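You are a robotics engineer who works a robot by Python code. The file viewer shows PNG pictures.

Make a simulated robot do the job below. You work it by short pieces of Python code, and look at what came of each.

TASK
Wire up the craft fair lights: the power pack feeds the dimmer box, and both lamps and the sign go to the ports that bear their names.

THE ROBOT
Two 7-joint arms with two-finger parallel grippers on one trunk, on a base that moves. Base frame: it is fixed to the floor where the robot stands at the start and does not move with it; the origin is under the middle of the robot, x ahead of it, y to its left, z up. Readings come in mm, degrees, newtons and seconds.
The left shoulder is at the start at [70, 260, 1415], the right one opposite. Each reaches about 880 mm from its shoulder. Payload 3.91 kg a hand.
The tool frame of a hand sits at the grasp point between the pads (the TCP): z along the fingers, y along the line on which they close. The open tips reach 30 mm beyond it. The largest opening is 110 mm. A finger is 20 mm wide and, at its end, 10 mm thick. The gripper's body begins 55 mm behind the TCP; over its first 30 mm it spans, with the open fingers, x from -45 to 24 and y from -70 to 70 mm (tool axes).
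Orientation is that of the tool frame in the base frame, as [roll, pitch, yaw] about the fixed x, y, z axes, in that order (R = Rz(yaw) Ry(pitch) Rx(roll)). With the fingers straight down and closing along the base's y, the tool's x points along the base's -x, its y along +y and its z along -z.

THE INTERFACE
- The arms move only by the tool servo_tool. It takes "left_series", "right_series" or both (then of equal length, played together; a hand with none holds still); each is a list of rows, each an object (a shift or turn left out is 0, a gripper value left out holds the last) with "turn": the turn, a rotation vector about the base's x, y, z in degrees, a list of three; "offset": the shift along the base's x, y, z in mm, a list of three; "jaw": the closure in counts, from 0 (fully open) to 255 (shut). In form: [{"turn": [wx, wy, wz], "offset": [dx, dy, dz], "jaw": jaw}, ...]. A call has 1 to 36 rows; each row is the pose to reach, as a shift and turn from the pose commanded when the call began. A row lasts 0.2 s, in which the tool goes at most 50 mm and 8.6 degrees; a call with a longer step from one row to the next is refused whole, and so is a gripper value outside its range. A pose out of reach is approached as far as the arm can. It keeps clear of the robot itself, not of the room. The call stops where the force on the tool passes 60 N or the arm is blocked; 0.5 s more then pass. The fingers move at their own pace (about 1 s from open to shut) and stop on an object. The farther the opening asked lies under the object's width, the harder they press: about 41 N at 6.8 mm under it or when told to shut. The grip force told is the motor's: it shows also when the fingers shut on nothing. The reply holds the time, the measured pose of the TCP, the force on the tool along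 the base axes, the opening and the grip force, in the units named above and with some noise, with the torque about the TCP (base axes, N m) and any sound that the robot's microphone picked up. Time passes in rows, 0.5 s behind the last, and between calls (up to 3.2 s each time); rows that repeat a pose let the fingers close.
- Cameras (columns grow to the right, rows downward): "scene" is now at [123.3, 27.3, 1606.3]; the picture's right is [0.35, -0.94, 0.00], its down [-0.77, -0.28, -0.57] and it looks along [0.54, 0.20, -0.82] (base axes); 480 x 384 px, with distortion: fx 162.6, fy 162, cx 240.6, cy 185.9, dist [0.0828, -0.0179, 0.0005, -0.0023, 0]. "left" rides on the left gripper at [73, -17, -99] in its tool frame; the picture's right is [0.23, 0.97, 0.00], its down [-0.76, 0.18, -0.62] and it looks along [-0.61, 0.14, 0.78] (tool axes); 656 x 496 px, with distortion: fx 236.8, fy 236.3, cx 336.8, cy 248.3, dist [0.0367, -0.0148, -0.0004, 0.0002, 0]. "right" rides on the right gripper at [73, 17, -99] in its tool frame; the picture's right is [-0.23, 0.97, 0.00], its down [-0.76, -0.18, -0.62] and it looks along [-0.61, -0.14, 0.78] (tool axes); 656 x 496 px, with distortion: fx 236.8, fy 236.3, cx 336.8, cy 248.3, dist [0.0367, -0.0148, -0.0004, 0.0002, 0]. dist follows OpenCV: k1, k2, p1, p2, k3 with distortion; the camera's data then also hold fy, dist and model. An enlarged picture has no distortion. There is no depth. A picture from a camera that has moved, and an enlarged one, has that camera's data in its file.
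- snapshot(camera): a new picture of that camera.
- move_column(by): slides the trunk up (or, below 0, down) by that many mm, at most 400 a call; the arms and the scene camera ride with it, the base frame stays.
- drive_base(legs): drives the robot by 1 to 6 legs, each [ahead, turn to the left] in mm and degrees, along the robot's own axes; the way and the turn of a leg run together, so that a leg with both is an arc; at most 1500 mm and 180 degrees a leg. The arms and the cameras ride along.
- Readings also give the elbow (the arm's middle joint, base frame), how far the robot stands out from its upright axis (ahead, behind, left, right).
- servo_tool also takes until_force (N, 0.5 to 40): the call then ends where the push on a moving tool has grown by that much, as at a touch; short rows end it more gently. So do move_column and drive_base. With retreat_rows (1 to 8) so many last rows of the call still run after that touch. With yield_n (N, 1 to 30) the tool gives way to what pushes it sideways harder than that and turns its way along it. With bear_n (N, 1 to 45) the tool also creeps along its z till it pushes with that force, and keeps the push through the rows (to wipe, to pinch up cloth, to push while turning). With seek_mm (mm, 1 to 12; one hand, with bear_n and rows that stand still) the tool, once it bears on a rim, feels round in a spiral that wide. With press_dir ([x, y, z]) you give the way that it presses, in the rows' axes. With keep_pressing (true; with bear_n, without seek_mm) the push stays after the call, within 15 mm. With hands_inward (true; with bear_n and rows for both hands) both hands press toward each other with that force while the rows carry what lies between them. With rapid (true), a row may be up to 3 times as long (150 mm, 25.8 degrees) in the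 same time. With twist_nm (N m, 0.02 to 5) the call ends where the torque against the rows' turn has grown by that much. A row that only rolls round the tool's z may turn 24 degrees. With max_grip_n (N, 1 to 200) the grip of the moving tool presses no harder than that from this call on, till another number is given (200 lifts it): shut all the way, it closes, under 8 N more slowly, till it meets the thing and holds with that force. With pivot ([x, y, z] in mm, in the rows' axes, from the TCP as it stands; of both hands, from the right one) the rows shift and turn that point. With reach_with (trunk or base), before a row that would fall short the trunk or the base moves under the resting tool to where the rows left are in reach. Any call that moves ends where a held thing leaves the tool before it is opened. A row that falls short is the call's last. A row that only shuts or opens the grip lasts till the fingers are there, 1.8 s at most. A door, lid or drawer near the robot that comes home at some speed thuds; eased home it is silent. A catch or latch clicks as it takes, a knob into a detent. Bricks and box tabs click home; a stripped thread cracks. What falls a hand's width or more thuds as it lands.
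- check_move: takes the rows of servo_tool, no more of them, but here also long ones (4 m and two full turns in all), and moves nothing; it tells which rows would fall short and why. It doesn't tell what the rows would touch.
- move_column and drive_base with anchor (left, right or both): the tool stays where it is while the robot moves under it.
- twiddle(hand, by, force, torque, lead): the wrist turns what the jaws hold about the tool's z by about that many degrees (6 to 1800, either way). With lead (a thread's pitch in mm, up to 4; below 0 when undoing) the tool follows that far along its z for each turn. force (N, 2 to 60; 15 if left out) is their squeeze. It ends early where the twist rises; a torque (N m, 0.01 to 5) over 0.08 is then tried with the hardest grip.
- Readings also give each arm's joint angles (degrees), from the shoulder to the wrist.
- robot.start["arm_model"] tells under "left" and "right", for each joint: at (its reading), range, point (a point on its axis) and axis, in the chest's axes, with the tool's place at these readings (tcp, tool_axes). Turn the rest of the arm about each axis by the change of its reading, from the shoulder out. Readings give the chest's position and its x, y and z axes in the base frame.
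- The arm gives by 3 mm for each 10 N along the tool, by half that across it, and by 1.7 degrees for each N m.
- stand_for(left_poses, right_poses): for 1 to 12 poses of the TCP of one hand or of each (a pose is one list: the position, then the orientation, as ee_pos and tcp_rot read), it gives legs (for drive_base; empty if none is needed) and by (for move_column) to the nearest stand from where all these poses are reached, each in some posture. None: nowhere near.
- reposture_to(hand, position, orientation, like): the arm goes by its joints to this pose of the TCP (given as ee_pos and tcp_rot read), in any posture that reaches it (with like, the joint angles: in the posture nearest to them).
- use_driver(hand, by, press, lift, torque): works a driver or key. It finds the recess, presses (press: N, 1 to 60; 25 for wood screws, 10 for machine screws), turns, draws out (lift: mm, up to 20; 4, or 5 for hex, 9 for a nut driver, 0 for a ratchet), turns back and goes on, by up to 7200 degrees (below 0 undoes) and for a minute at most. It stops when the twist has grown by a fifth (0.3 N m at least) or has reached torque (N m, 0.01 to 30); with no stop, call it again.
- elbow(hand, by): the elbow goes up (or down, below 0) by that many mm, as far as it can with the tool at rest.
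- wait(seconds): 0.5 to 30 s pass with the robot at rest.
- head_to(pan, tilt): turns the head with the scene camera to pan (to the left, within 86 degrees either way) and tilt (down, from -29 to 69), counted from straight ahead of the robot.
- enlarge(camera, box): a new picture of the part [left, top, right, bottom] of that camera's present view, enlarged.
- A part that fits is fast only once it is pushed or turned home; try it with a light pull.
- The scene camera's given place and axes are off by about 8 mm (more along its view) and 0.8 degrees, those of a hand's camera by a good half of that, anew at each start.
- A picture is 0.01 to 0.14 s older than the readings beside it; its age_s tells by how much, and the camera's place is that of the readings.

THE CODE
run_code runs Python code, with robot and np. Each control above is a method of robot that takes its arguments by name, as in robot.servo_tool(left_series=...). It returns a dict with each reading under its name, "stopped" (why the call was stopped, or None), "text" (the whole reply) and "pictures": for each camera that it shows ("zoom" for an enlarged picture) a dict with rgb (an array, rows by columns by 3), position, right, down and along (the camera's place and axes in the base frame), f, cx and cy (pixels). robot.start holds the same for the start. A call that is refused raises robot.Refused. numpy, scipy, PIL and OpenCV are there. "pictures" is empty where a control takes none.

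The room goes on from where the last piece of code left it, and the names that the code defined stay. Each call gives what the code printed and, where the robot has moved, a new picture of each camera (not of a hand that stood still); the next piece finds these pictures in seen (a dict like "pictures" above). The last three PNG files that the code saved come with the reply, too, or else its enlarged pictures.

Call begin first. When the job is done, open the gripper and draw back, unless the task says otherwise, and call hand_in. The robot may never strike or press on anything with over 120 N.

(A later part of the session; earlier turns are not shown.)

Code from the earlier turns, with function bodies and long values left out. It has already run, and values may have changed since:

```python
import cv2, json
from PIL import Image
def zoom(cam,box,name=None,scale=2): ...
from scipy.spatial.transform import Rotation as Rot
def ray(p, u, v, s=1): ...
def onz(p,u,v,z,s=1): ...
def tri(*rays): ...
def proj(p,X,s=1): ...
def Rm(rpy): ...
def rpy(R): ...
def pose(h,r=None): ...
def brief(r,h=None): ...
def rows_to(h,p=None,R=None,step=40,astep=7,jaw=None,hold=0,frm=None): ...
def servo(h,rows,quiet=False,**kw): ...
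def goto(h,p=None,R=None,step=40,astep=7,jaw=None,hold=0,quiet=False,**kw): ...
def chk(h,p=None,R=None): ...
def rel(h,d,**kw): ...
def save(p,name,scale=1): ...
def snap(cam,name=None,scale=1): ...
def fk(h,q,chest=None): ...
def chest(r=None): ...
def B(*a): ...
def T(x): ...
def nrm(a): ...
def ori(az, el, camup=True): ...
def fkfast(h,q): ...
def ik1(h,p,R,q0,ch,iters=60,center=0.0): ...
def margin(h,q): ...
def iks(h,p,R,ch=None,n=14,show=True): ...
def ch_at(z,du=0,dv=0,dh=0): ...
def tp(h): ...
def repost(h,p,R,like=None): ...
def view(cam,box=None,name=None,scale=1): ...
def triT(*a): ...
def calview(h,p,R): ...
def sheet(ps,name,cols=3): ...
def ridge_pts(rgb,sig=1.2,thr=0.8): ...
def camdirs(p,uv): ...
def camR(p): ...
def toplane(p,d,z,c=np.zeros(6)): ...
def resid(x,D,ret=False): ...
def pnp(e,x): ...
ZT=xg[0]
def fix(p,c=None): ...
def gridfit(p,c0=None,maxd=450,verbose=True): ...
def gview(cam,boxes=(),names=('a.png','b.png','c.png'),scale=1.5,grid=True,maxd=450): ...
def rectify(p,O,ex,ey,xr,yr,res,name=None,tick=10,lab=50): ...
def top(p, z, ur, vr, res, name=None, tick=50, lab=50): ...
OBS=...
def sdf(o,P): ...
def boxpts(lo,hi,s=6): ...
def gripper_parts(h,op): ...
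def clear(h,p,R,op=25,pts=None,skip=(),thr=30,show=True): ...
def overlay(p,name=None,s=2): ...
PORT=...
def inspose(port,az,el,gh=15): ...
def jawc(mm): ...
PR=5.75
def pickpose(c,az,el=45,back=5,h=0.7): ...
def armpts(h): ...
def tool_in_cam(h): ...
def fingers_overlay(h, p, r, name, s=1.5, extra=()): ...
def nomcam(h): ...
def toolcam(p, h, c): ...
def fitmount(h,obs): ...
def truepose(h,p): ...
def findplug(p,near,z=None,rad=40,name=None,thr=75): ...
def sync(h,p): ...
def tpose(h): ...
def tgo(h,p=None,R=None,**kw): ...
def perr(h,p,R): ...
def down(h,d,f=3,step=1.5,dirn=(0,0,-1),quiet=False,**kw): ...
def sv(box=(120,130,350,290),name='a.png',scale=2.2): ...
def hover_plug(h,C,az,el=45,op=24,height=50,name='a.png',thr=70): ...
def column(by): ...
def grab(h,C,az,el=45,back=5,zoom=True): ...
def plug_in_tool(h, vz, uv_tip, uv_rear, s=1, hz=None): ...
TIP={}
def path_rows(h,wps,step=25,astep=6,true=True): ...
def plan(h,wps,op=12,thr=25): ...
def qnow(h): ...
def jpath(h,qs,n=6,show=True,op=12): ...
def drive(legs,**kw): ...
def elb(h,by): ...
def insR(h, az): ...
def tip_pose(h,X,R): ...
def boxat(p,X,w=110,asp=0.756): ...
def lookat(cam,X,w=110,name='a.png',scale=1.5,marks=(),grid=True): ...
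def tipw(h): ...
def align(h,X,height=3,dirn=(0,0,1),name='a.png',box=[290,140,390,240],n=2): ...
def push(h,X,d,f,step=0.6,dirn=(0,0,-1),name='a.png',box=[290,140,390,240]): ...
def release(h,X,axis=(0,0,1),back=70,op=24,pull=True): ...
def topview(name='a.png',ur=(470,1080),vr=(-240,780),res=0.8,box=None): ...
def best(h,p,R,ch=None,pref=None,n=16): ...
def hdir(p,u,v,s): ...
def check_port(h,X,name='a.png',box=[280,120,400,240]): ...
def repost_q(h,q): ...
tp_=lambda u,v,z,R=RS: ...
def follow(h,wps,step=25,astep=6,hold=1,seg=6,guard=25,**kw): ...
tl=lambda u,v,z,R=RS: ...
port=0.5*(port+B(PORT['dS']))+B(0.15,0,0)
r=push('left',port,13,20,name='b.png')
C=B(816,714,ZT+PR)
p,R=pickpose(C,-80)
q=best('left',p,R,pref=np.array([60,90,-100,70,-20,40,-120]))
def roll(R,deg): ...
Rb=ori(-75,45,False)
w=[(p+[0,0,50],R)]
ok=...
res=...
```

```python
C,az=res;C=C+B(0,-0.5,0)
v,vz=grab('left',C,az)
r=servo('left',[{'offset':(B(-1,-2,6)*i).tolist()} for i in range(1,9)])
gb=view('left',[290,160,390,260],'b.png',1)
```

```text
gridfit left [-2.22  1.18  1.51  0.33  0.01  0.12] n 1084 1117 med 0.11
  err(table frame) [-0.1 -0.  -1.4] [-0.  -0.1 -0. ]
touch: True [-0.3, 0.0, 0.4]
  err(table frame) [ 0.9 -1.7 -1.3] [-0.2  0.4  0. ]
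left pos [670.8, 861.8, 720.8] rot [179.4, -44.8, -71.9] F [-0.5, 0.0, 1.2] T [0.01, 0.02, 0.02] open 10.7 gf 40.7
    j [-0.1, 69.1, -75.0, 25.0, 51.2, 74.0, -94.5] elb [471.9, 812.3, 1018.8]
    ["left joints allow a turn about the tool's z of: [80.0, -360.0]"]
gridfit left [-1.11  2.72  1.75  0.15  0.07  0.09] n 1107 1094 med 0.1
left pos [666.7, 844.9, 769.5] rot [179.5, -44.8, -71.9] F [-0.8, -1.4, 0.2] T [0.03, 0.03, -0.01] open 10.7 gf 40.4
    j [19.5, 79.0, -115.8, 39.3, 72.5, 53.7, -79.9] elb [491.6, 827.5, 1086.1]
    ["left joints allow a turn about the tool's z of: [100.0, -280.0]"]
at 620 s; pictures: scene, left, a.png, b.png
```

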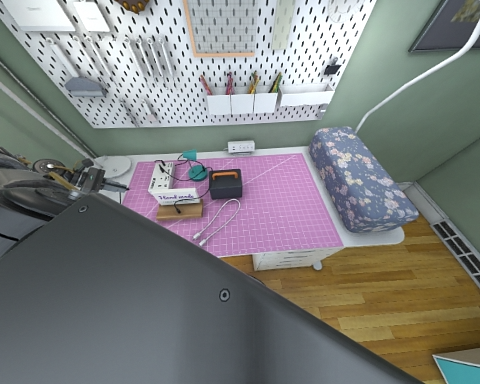

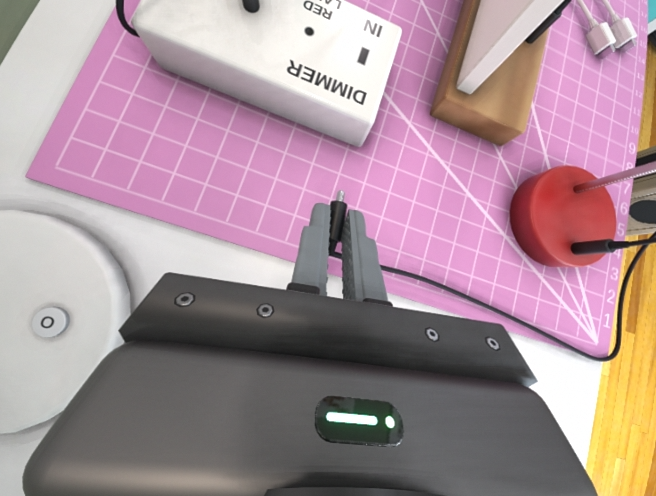

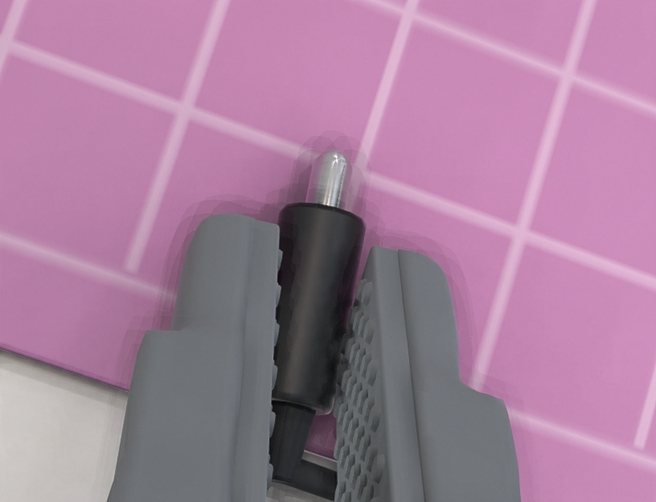

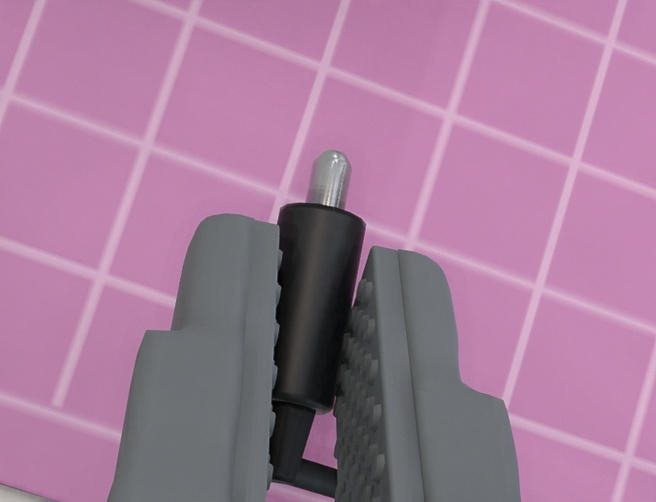

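```python
tip,ax=plug_in_tool('left',vz,(335,152),(284,480)); print(tip,ax)
TIP['left']=(tip*np.array([1,0,1]),nrm(ax*np.array([1,0,1])))
print(TIP, tpose('left'), qnow('left'))
import inspect
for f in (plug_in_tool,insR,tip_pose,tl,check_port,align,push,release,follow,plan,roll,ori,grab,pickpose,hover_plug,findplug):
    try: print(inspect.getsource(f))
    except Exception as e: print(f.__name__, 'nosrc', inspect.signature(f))
```

```text
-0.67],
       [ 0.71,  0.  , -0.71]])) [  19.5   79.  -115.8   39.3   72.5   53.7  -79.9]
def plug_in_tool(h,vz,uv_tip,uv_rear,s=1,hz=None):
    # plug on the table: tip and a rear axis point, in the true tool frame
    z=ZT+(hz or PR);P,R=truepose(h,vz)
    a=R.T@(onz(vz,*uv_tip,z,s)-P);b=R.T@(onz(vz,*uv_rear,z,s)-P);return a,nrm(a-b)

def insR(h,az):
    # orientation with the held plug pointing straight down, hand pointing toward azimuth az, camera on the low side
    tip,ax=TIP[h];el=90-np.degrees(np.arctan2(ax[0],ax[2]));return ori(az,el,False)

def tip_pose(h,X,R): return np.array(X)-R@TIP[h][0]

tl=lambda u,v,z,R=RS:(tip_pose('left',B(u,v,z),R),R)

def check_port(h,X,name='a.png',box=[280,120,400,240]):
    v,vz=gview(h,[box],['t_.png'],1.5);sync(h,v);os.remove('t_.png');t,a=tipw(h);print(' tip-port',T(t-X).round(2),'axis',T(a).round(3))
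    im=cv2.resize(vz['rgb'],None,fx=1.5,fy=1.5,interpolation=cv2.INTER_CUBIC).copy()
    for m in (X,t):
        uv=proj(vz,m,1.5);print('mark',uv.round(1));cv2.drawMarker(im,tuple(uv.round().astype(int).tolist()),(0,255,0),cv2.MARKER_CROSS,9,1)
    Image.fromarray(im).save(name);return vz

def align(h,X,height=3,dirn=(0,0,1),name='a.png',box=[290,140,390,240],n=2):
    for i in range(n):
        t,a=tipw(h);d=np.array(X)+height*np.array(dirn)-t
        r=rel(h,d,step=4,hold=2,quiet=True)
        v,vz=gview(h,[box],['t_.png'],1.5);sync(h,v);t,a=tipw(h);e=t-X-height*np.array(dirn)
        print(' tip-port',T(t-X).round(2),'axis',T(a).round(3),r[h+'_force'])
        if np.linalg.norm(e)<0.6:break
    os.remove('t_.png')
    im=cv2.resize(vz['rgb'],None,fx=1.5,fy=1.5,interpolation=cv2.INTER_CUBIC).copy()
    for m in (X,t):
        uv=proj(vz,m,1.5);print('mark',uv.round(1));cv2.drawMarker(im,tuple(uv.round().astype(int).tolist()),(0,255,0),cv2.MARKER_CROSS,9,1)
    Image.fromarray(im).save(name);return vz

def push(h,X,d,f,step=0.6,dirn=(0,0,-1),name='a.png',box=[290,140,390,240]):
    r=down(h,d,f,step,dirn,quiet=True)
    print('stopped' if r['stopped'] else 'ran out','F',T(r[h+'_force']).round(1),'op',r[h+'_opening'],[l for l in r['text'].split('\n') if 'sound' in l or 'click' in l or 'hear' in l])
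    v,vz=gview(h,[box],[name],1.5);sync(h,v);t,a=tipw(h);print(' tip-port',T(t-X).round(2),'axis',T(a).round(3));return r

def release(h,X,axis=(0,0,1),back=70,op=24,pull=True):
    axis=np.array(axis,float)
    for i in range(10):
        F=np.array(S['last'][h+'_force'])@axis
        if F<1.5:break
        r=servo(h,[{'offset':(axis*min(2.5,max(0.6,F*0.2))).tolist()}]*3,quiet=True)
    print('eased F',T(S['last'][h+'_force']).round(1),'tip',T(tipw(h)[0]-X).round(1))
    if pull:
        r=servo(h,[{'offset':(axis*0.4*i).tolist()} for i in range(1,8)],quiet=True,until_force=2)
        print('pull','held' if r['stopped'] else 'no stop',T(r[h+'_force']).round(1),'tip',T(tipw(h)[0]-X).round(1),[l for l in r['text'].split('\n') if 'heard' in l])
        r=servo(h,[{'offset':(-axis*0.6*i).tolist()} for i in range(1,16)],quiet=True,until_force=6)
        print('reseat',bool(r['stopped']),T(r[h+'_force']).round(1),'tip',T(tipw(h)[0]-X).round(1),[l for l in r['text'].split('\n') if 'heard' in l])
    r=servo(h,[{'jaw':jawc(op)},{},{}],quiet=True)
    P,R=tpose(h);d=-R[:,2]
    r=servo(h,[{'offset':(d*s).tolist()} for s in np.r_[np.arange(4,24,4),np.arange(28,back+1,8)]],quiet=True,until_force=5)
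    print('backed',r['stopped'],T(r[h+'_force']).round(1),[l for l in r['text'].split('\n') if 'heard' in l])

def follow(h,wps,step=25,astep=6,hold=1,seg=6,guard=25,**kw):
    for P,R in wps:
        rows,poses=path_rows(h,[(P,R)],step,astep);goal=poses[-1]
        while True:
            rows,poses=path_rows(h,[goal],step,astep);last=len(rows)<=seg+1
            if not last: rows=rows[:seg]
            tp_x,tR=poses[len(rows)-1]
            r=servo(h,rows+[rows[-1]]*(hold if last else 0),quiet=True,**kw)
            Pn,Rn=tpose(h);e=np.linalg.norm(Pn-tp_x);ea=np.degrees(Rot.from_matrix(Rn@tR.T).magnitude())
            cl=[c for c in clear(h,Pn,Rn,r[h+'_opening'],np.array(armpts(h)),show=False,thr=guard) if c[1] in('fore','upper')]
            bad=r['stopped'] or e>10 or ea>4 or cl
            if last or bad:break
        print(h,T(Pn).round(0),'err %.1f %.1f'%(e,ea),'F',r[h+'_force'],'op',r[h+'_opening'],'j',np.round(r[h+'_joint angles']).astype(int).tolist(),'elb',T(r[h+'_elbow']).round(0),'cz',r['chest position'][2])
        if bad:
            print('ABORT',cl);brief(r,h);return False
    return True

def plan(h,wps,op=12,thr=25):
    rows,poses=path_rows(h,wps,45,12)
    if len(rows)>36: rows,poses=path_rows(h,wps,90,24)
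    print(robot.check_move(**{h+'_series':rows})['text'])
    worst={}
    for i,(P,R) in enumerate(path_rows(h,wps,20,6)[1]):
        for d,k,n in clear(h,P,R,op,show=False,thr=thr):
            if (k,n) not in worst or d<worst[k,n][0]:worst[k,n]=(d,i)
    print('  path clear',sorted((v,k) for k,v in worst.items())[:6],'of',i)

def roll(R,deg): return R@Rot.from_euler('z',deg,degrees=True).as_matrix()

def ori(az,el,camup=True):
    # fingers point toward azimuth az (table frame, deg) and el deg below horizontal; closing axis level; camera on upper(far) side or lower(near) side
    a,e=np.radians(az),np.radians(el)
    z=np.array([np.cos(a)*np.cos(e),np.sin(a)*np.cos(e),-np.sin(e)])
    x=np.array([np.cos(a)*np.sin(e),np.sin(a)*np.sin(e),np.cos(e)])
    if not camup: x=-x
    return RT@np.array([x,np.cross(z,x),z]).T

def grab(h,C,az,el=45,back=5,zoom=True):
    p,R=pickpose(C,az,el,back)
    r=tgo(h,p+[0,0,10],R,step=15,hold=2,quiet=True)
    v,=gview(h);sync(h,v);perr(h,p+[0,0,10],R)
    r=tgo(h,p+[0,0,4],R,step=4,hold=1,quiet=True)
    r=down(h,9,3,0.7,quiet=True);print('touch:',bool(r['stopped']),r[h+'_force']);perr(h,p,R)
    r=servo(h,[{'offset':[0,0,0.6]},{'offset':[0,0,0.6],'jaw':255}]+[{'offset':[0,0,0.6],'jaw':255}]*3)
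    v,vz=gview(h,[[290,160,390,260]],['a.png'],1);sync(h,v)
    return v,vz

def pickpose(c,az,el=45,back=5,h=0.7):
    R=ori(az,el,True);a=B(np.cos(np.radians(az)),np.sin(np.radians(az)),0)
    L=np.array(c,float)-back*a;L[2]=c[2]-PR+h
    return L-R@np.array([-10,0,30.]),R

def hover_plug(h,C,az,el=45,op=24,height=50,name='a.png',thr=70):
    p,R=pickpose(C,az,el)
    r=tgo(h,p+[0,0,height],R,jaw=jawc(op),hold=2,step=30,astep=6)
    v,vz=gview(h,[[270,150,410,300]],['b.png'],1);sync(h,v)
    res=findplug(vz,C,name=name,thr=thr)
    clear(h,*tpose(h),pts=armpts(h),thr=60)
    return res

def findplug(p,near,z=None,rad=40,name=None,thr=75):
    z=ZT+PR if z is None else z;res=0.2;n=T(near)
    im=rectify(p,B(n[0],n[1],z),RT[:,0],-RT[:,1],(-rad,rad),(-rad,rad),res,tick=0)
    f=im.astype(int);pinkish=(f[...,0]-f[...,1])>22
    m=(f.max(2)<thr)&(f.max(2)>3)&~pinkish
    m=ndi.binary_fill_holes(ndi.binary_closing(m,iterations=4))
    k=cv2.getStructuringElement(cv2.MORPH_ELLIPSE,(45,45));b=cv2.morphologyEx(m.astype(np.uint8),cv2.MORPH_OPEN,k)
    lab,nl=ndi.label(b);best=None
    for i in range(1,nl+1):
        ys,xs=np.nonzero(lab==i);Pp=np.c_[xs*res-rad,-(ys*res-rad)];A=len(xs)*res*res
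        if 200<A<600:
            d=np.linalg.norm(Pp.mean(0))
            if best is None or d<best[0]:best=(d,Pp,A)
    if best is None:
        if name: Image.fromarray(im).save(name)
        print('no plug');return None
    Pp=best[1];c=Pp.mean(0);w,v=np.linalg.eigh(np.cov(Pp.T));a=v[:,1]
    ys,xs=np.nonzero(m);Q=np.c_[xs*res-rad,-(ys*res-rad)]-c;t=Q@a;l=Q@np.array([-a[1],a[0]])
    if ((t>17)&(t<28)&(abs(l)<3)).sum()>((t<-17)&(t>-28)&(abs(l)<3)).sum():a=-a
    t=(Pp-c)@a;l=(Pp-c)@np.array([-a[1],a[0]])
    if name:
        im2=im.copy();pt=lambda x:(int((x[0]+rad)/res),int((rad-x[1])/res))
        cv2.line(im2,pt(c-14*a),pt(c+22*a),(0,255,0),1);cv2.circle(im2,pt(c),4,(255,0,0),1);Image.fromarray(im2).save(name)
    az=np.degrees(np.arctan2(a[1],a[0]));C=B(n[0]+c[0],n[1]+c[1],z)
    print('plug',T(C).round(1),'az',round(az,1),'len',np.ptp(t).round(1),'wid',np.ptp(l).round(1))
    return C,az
at 620 s; pictures: none, as the robot has not moved
```

```python
print(tip,ax,TIP['left'])
P,R=tpose('left'); print(T(P),qnow('left'))
PORT['dR']=B(868.4,561.0,733.2)
print({k:T(v).round(1) for k,v in PORT.items()})
print(OBS if len(str(OBS))<3000 else list(OBS))
```

```text
[14.18  0.31 45.59] [ 0.71 -0.02  0.71] (array([14.18,  0.  , 45.59]), array([ 0.71, -0.  ,  0.71]))
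[804.01 717.32 769.58] [  19.5   79.  -115.8   39.3   72.5   53.7  -79.9]
{'teal': array([967.1, 195.7, 715.5]), 'sign': array([748.6, 332.6, 721.8]), 'red': array([683.1, 527.6, 715.2]), 'dT': array([1039.5,  386.5,  733.2]), 'dS': array([995.6, 394.1, 733.2]), 'dR': array([868.4, 561. , 733.2]), 'dIN': array([908.6, 409.9, 733. ]), 'pack': array([889.4, 129.2, 734.8])}
{'pack': ('box', array([747, 170, 690]), array([852, 321, 792])), 'handle': ('box', array([792, 186, 790]), array([808, 304, 822])), 'signbase': ('box', [659, 364, 690], [739, 555, 722]), 'sign': ('box', [720, 370, 720], [737, 549, 818]), 'dimmer': ('box', [797, 519, 690], [976, 609, 733]), 'tealbase': ('cyl', [916, 393, 690], 50, 716), 'tealstem': ('cap', [912, 418, 716], [913, 421, 835], 4, 4), 'tealshade': ('cone', [913, 431, 844], [917, 377, 832], 13, 29), 'redbase': ('cyl', [586, 607, 690], 50, 719), 'redstem': ('cap', [591, 582, 719], [591, 581, 835], 4, 4), 'redshade': ('cone', [593, 571, 846], [583, 623, 834], 13, 29), 'strip': ('box', [1035, 68, 690], [1090, 226, 775]), 'wall': ('box', [1070, -2000, 0], [2000, 2000, 3000]), 'bins': ('box', [1022, -270, 925], [1100, 305, 1150]), 'peg': ('box', [1065, -300, 860], [1100, 1000, 2000]), 'floral': ('box', [530, -480, 690], [1070, -232, 850]), 'wlampbase': ('cyl', [965, 850, 690], 95, 715), 'wlampstem': ('cap', [985, 900, 700], [960, 960, 1200], 20, 20), 'barL': ('cap', array([ 928.3,  463.7, 1358.2]), array([ 924.2,  800.8, 1332.9]), 25, 25), 'barR': ('cap', [911, -100, 1302], [916, -450, 1270], 25, 25), 'table': ('box', [487, -470, 660], [1090, 976, np.float64(692.8616179796296)]), 'lwall': ('box', [580, 985, 0], [1200, 2000, 3000])}
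at 620 s; pictures: none, as the robot has not moved
```

```python
view('left',None,'a.png',1.5) if False else None
p=robot.snapshot(camera='left')['pictures']['left'];Image.fromarray(cv2.resize(p['rgb'],None,fx=1.5,fy=1.5)).save('a.png')
p=robot.snapshot(camera='scene')['pictures']['scene'];Image.fromarray(cv2.resize(p['rgb'],None,fx=2,fy=2)).save('b.png')
```

```text
at 620 s; pictures: a.png, b.png
```

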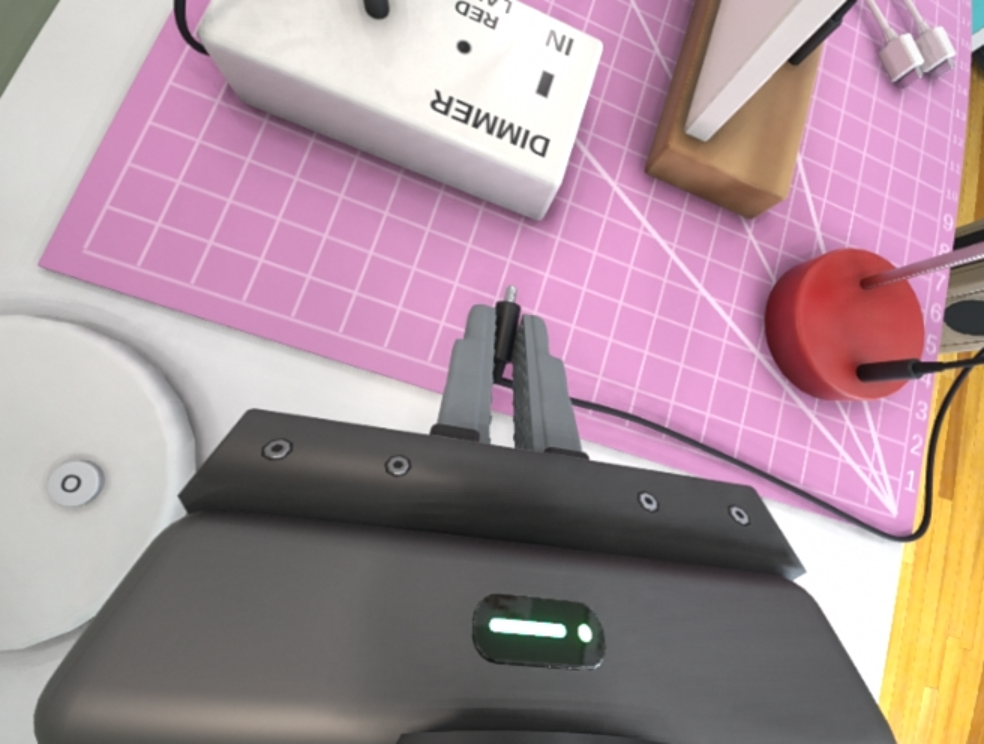

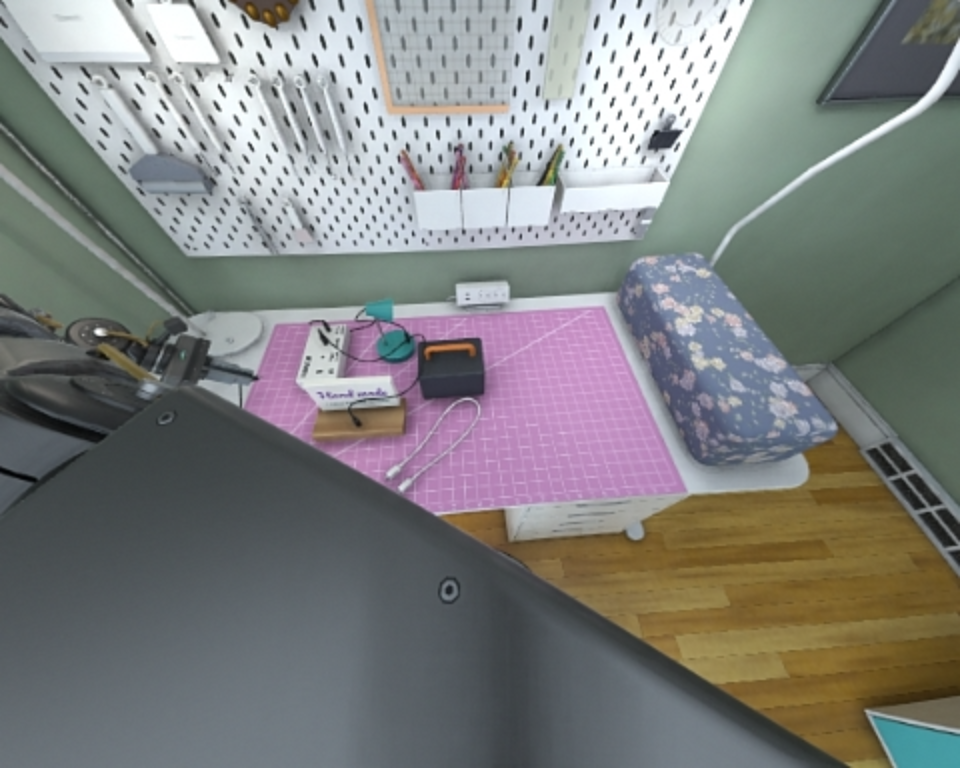

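```python
PORT['dR']=np.array([868.4,561.0,733.2])
P,R=tpose('left')
R0=ori(-80,45,True)
p0=B(830,700,880)
for az in (-60,-70,-75,-80,-90):
    Ri=insR('left',az);p=tip_pose('left',B(*PORT['dR'])+[0,0,-9.7],Ri)
    print(az,clear('left',p,Ri,11,show=False,thr=40)[:4])
plan('left',[(p0,R0),(p0,roll(R0,-60)),(p0,roll(R0,-120)),(p0,roll(R0,-170))])
```

```text
-60 [(4.5, 'finger', 'dimmer')]
-70 [(4.5, 'finger', 'dimmer')]
-75 [(4.5, 'finger', 'dimmer')]
-80 [(4.5, 'finger', 'dimmer')]
-90 [(4.5, 'finger', 'dimmer')]
every row is in reach
  path clear [] of 35
at 620 s; pictures: scene
```

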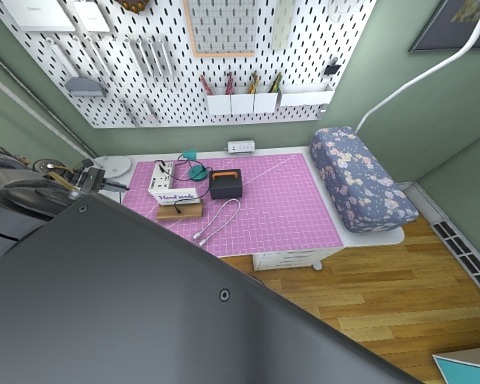

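```python
ok=follow('left',[(p0,R0),(p0,roll(R0,-60)),(p0,roll(R0,-120)),(p0,roll(R0,-170))],astep=8)
```

```text
left [830. 700. 880.] err 0.3 0.3 F [-0.6, -0.2, 0.2] op 10.7 j [26, 103, -86, 76, 6, 59, -123] elb [ 595.  764. 1233.] cz 1181.5
left [830. 700. 879.] err 1.2 0.1 F [0.2, 0.0, 0.3] op 10.7 j [40, 103, -91, 76, -9, 59, -73] elb [ 583.  772. 1226.] cz 1181.5
left [829. 701. 879.] err 1.8 0.5 F [0.5, 0.3, 0.6] op 10.7 j [54, 103, -96, 74, -24, 59, -22] elb [ 578.  774. 1208.] cz 1181.5
left [830. 699. 881.] err 1.5 0.4 F [-1.1, -0.7, -0.3] op 10.7 j [65, 102, -100, 73, -36, 57, 20] elb [ 572.  778. 1198.] cz 1181.5
at 629 s; pictures: scene, left
```

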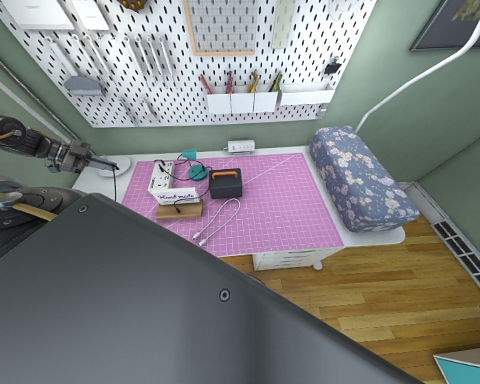

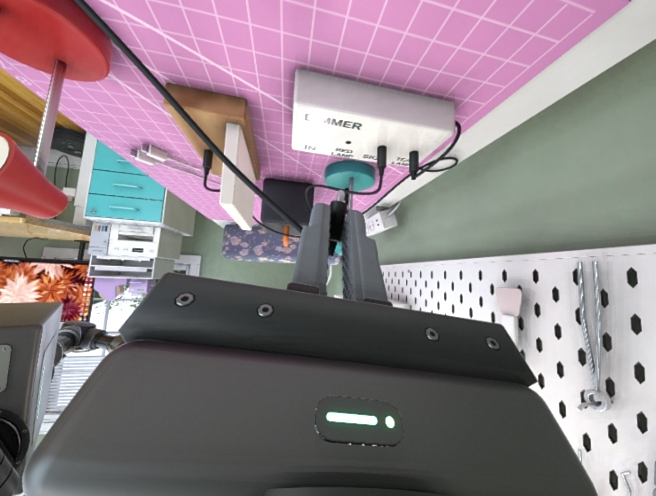

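```python
Ri=insR('left',-75);X=B(*PORT['dR'])
wps=[tl(860,600,810,Ri),tl(868.4,561,775,Ri),tl(868.4,561,747.2,Ri)]
plan('left',wps)
ok=follow('left',wps[:2])
v,=gview('left');sync('left',v)
ok=ok and follow('left',wps[2:],step=8,hold=2)
vz=check_port('left',X)
```

```text
every row is in reach
  path clear [] of 9
left [852. 622. 852.] err 1.9 0.4 F [-0.9, -0.7, 0.3] op 10.7 j [76, 100, -110, 85, -26, 41, 46] elb [ 583.  774. 1178.] cz 1181.5
left [865. 583. 816.] err 2.3 0.4 F [-0.2, 0.4, -0.5] op 10.7 j [76, 95, -118, 85, -13, 37, 52] elb [ 610.  757. 1166.] cz 1181.5
gridfit left [ 0.86 -0.53 -0.13 -0.13 -0.04  0.09] n 418 377 med 0.15
left [863. 583. 789.] err 0.6 0.6 F [0.6, -1.1, -0.1] op 10.7 j [73, 91, -122, 82, -5, 37, 55] elb [ 627.  748. 1161.] cz 1181.5
gridfit left [ 0.56  0.02 -0.59  0.04 -0.02  0.04] n 544 372 med 0.11
 tip-port [-0.15  0.45 14.01] axis [-0.    0.01 -1.  ]
mark [518.6 319.2]
mark [498.2 438.7]
at 632 s; pictures: scene, left, a.png
```

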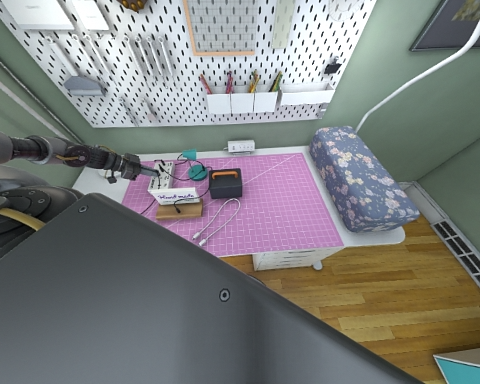

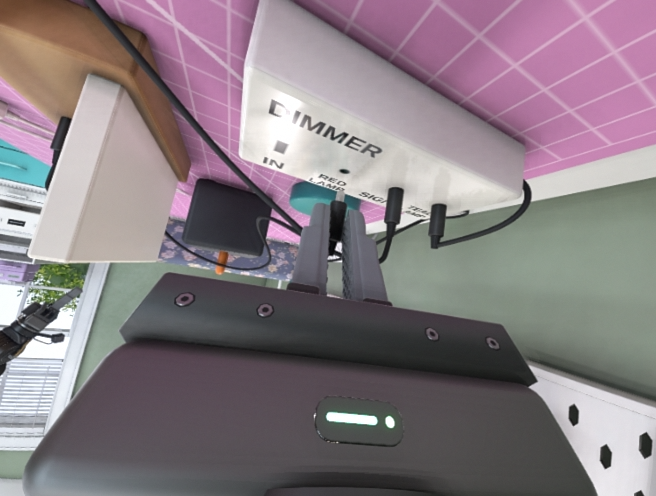

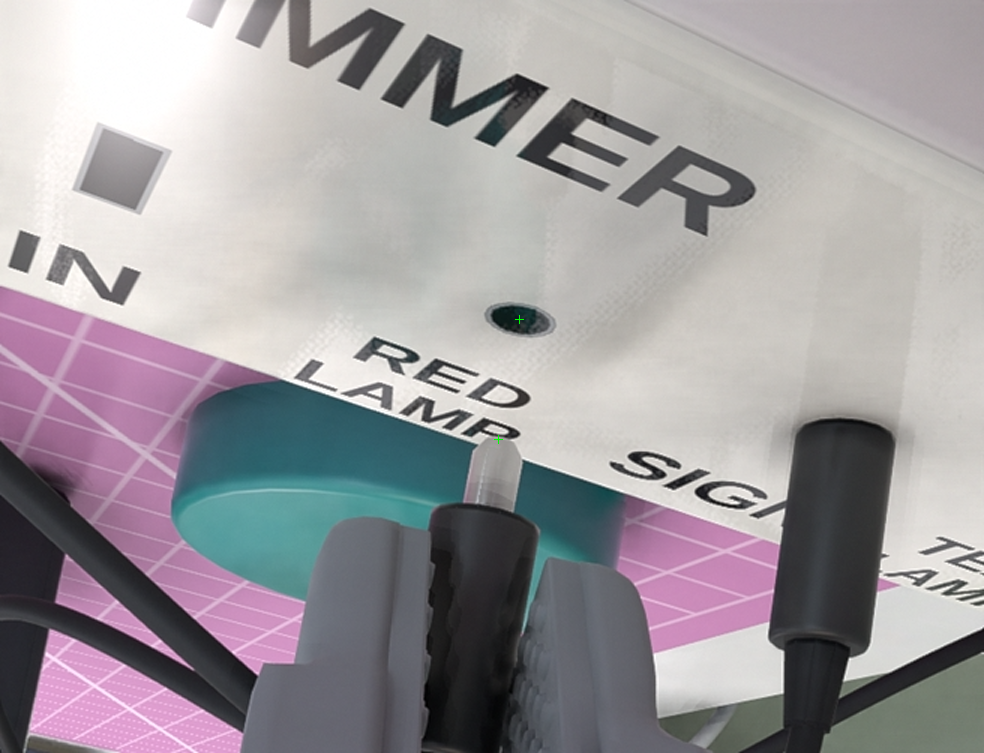

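```python
vz=align('left',X,3,n=3,name='a.png')
r=push('left',X,13,6,name='b.png')
```

```text
gridfit left [ 0.36 -0.35  0.06 -0.    0.01 -0.  ] n 579 414 med 0.11
 tip-port [ 0.81 -0.88  3.  ] axis [-0.    0.01 -1.  ] [-0.5, -0.7, 0.1]
gridfit left [ 0.94 -0.75 -0.25  0.04 -0.09  0.06] n 595 458 med 0.11
 tip-port [0.11 0.56 3.16] axis [-0.    0.01 -1.  ] [-0.1, 0.3, 0.3]
mark [501.4 345.2]
mark [499.3 376.9]
stopped F [ 0.   0.7 -1.5] op 10.7 []
gridfit left [-1.06 -0.82 -0.65  0.03  0.05  0.08] n 642 529 med 0.13
 tip-port [-0.06  0.79 -3.83] axis [ 0.    0.01 -1.  ]
at 638 s; pictures: scene, left, a.png, b.png
```

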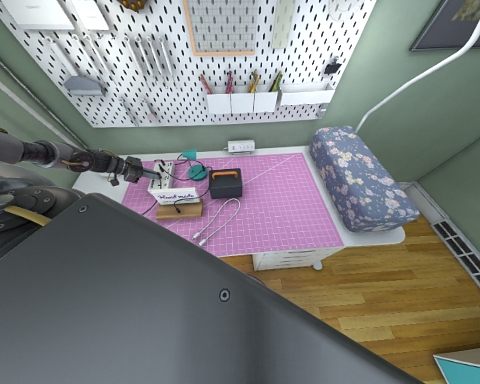

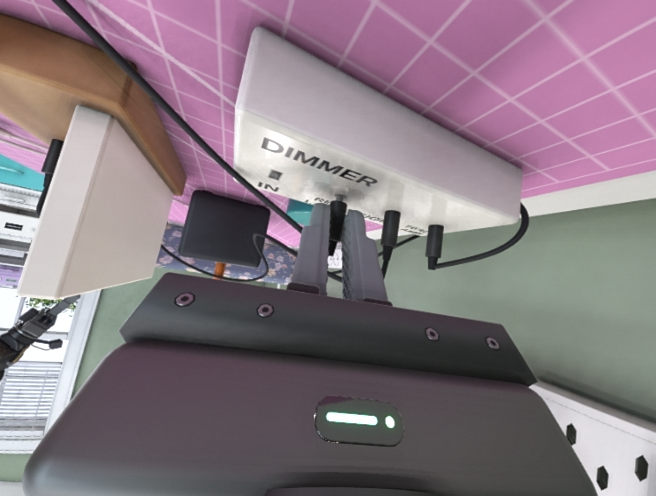

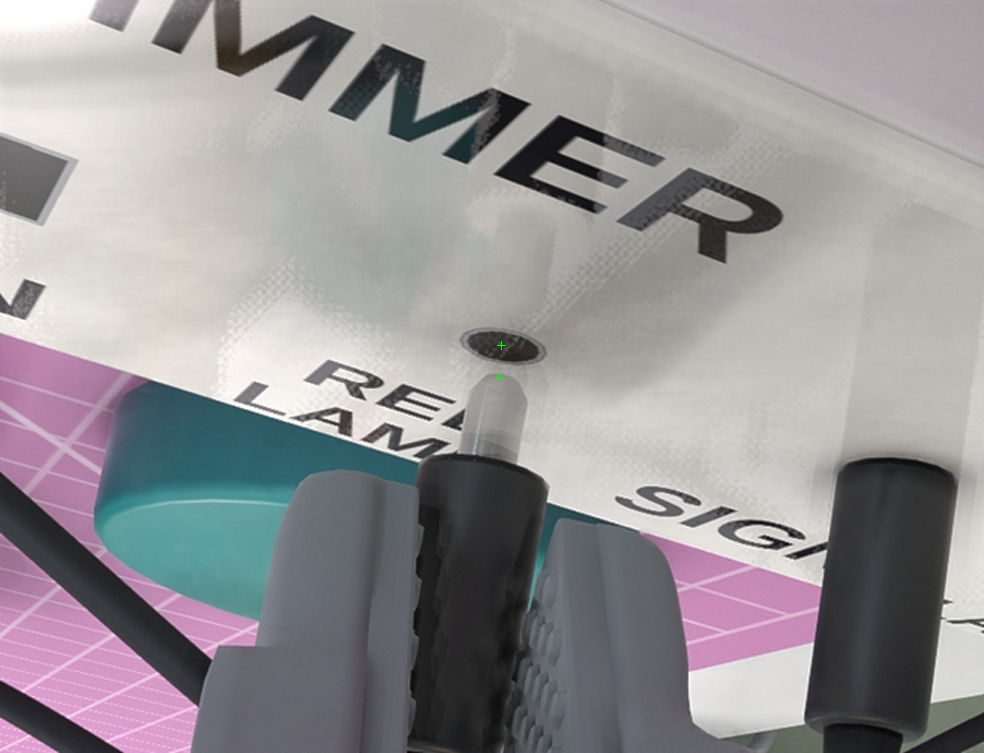

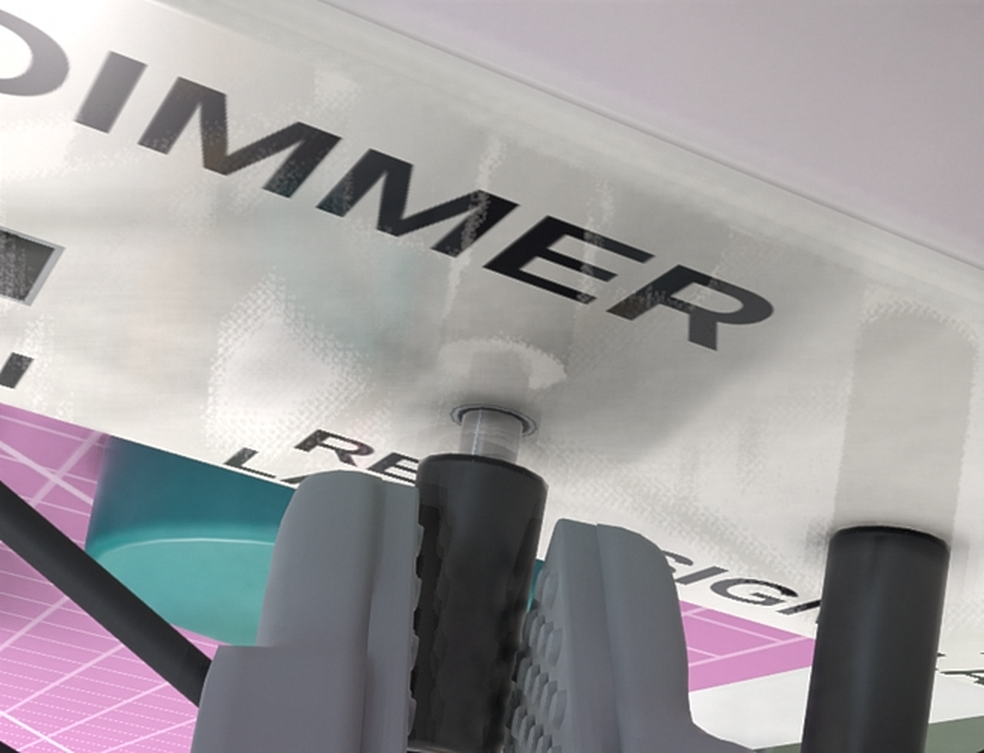

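```python
r=push('left',X,13,20,name='b.png')
```

```text
ran out F [-0.2  1.3 16.1] op 10.7 ['heard: snap']
gridfit left [ 0.09 -1.68 -0.98 -0.01 -0.01 -0.02] n 661 504 med 0.1
 tip-port [ 0.08  0.82 -9.42] axis [ 0.   -0.01 -1.  ]
at 643 s; pictures: scene, left, b.png
```

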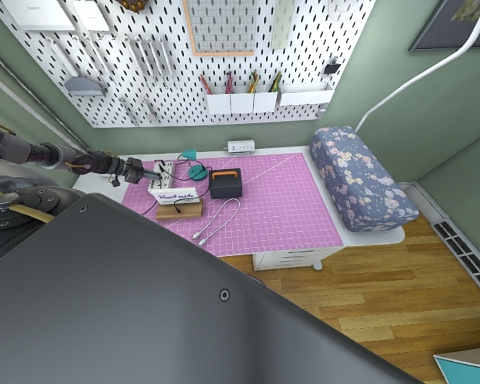

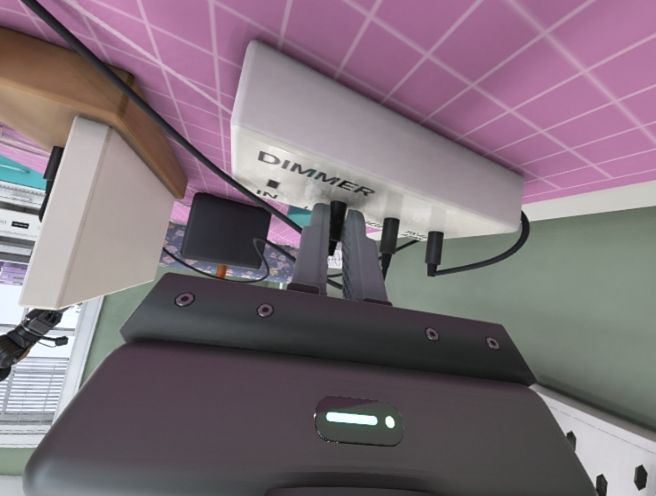

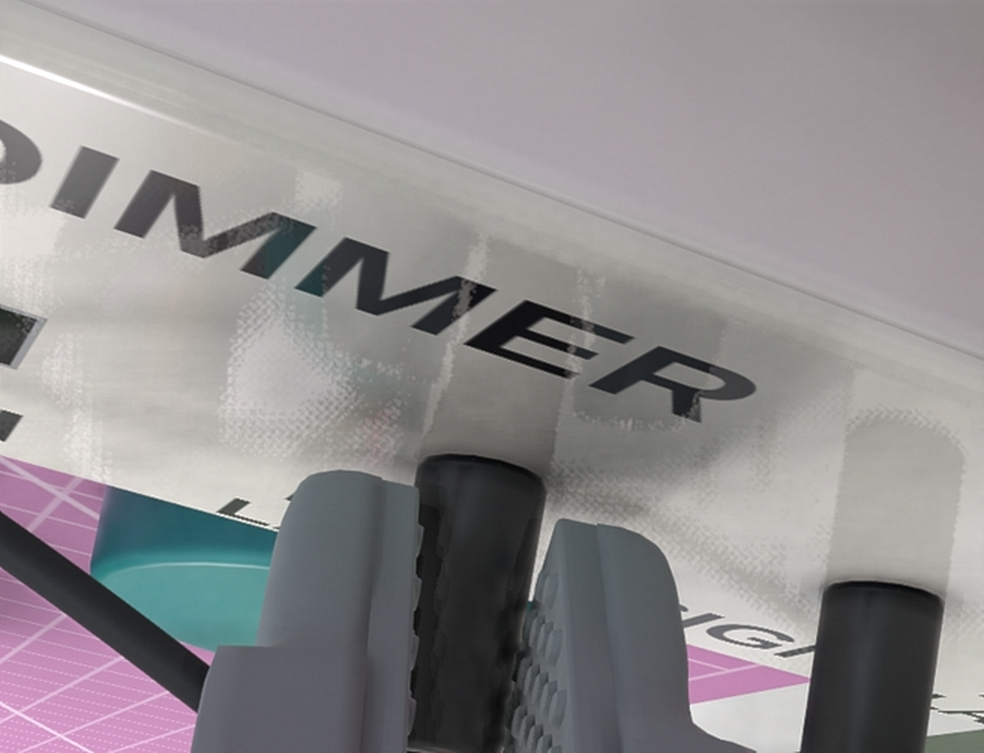

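```python
release('left',X,op=22,back=60)
v,vz=gview('left',[[220,90,460,280]],['a.png'],1.5);sync('left',v)
```

```text
eased F [2.2 1.9 0.5] tip [-1.7  1.4 -9.1]
pull held [-0.9  0.7  0.8] tip [-1.8  1.4 -9.1] []
reseat True [0.4 0.4 1.1] tip [-1.8  1.4 -9.1] []
backed None [-0.1  1.1  0. ] []
gridfit left [ 0.51 -1.33 -0.04  0.07 -0.07  0.03] n 741 595 med 0.12
at 653 s; pictures: scene, left, a.png
```

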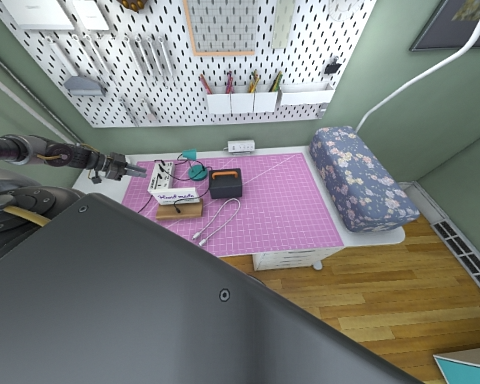

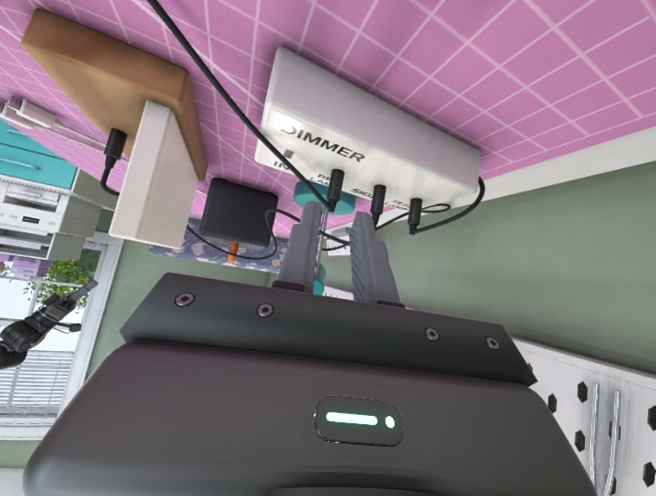

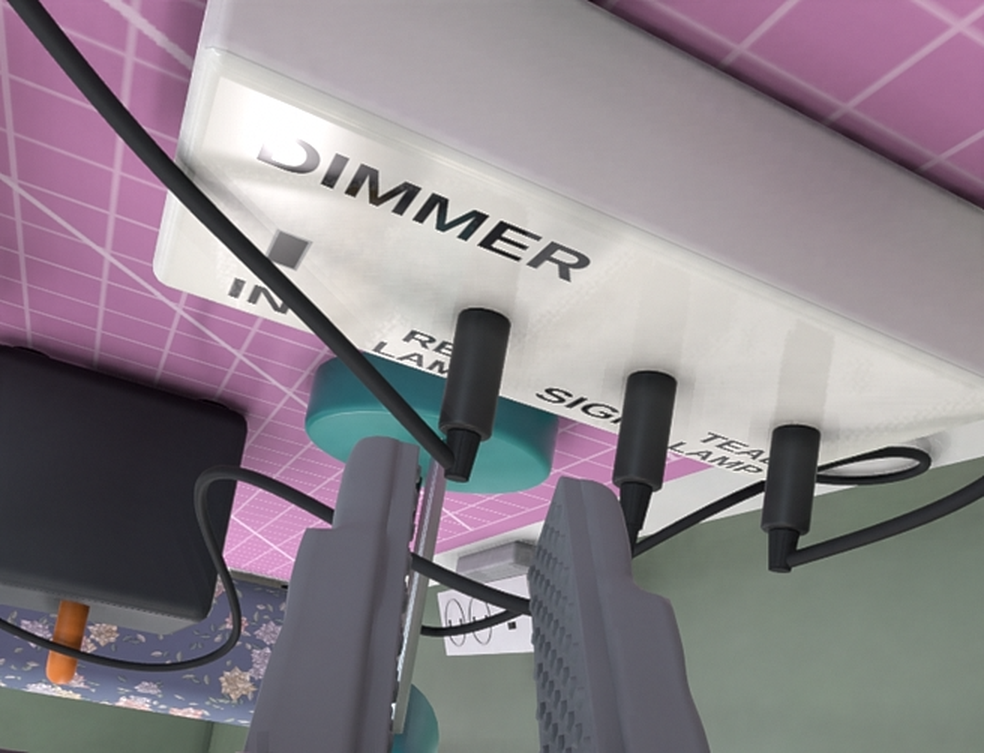

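```python
Rl=ori(-75,85,False)
pl=B(838,590,860)
plan('left',[(B(850,625,860),Ri),(pl,Rl)],op=22)
ok=follow('left',[(B(850,625,860),Ri),(pl,Rl)])
z=lookat('left',B(*PORT['dIN']),w=60,name='a.png')
```

```text
every row is in reach
  path clear [] of 9
left [850. 625. 860.] err 0.5 0.5 F [0.4, 0.2, 0.8] op 21.5 j [69, 101, -105, 86, -23, 42, 48] elb [ 577.  775. 1190.] cz 1180.7
left [839. 590. 859.] err 1.3 0.3 F [-0.3, 0.3, 0.2] op 21.5 j [67, 90, -79, 99, -74, 1, 56] elb [ 641.  738. 1174.] cz 1180.7
gridfit left [ 0.61 -1.    0.43 -0.03 -0.03  0.06] n 1079 1154 med 0.14
at 656 s; pictures: scene, left, a.png
```

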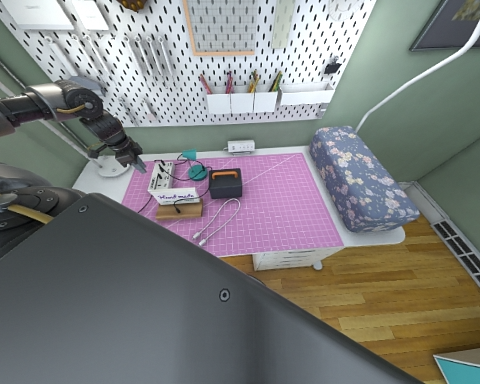

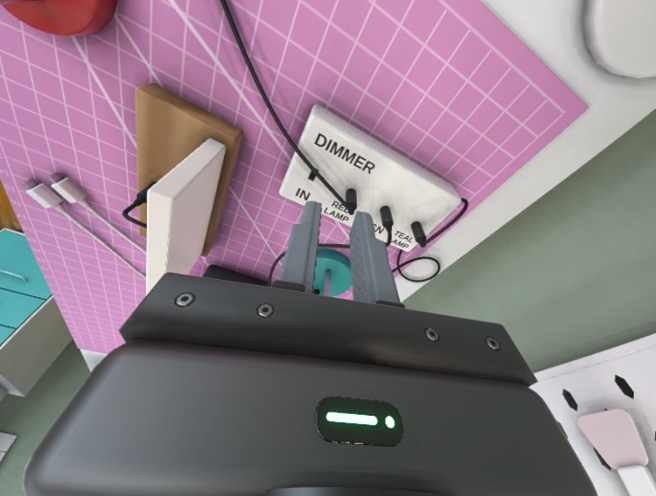

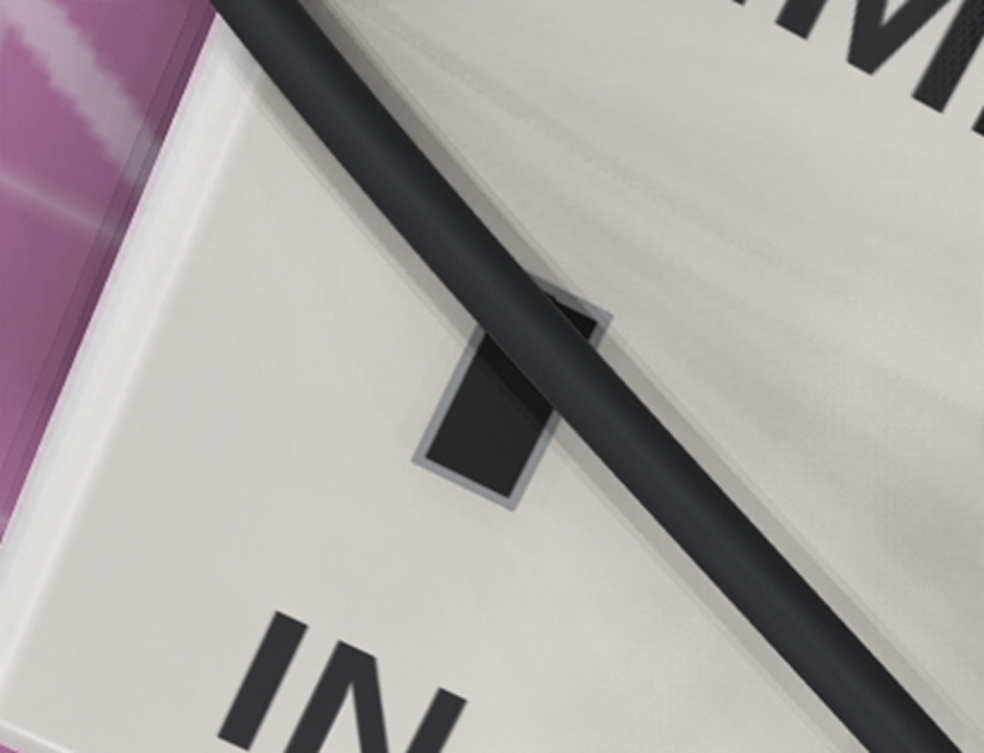

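```python
Rl2=ori(-60,80,False)
pl2=B(740,660,960)
plan('left',[(pl2,Rl2)],op=22)
ok=follow('left',[(pl2,Rl2)])
v,=gview('left');sync('left',v)
top(v,ZT+2,(430,1000),(480,900),0.6,'a.png')
```

```text
every row is in reach
  path clear [] of 7
left [739. 659. 960.] err 1.0 0.3 F [0.4, 0.1, 0.7] op 21.5 j [60, 117, -69, 118, -69, 12, 69] elb [ 502.  796. 1264.] cz 1181.8
gridfit left [ 0.04  0.27 -0.5  -0.03  0.06 -0.04] n 609 684 med 0.15
at 658 s; pictures: scene, left, a.png
```

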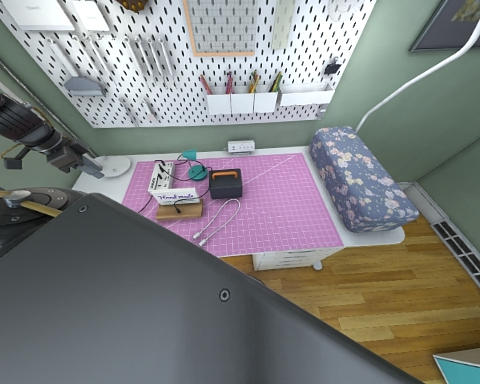

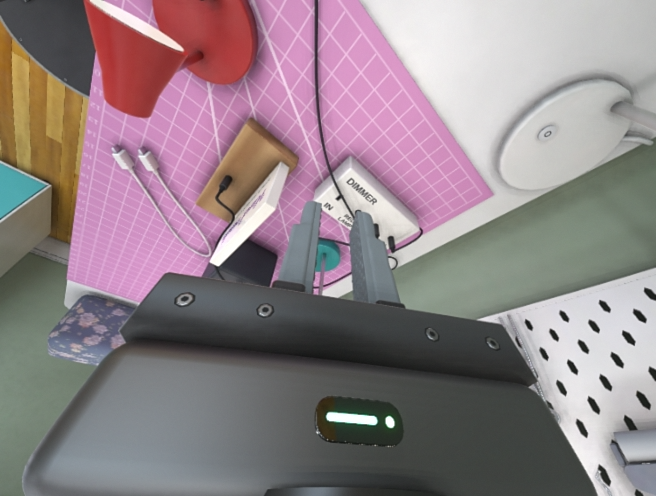

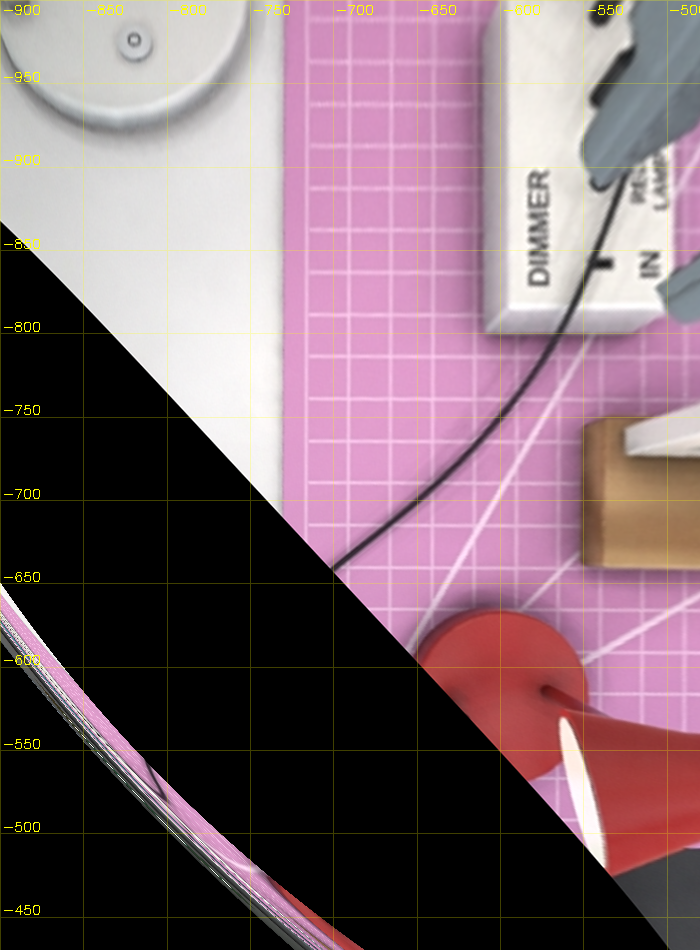

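```python
Rl2=ori(-80,100,False)
pl2=B(680,740,960)
plan('left',[(pl2,Rl2)],op=22)
ok=follow('left',[(pl2,Rl2)])
v,=gview('left');sync('left',v)
top(v,ZT+2,(430,1000),(480,900),0.6,'a.png')
```

```text
every row is in reach
  path clear [] of 4
left [678. 740. 960.] err 2.5 0.2 F [0.1, -0.5, 0.3] op 21.5 j [43, 124, -68, 122, -69, 4, 48] elb [ 490.  773. 1326.] cz 1181.8
gridfit left [ 0.89 -1.55 -0.5   0.08 -0.05  0.15] n 128 130 med 0.16
at 660 s; pictures: scene, left, a.png
```

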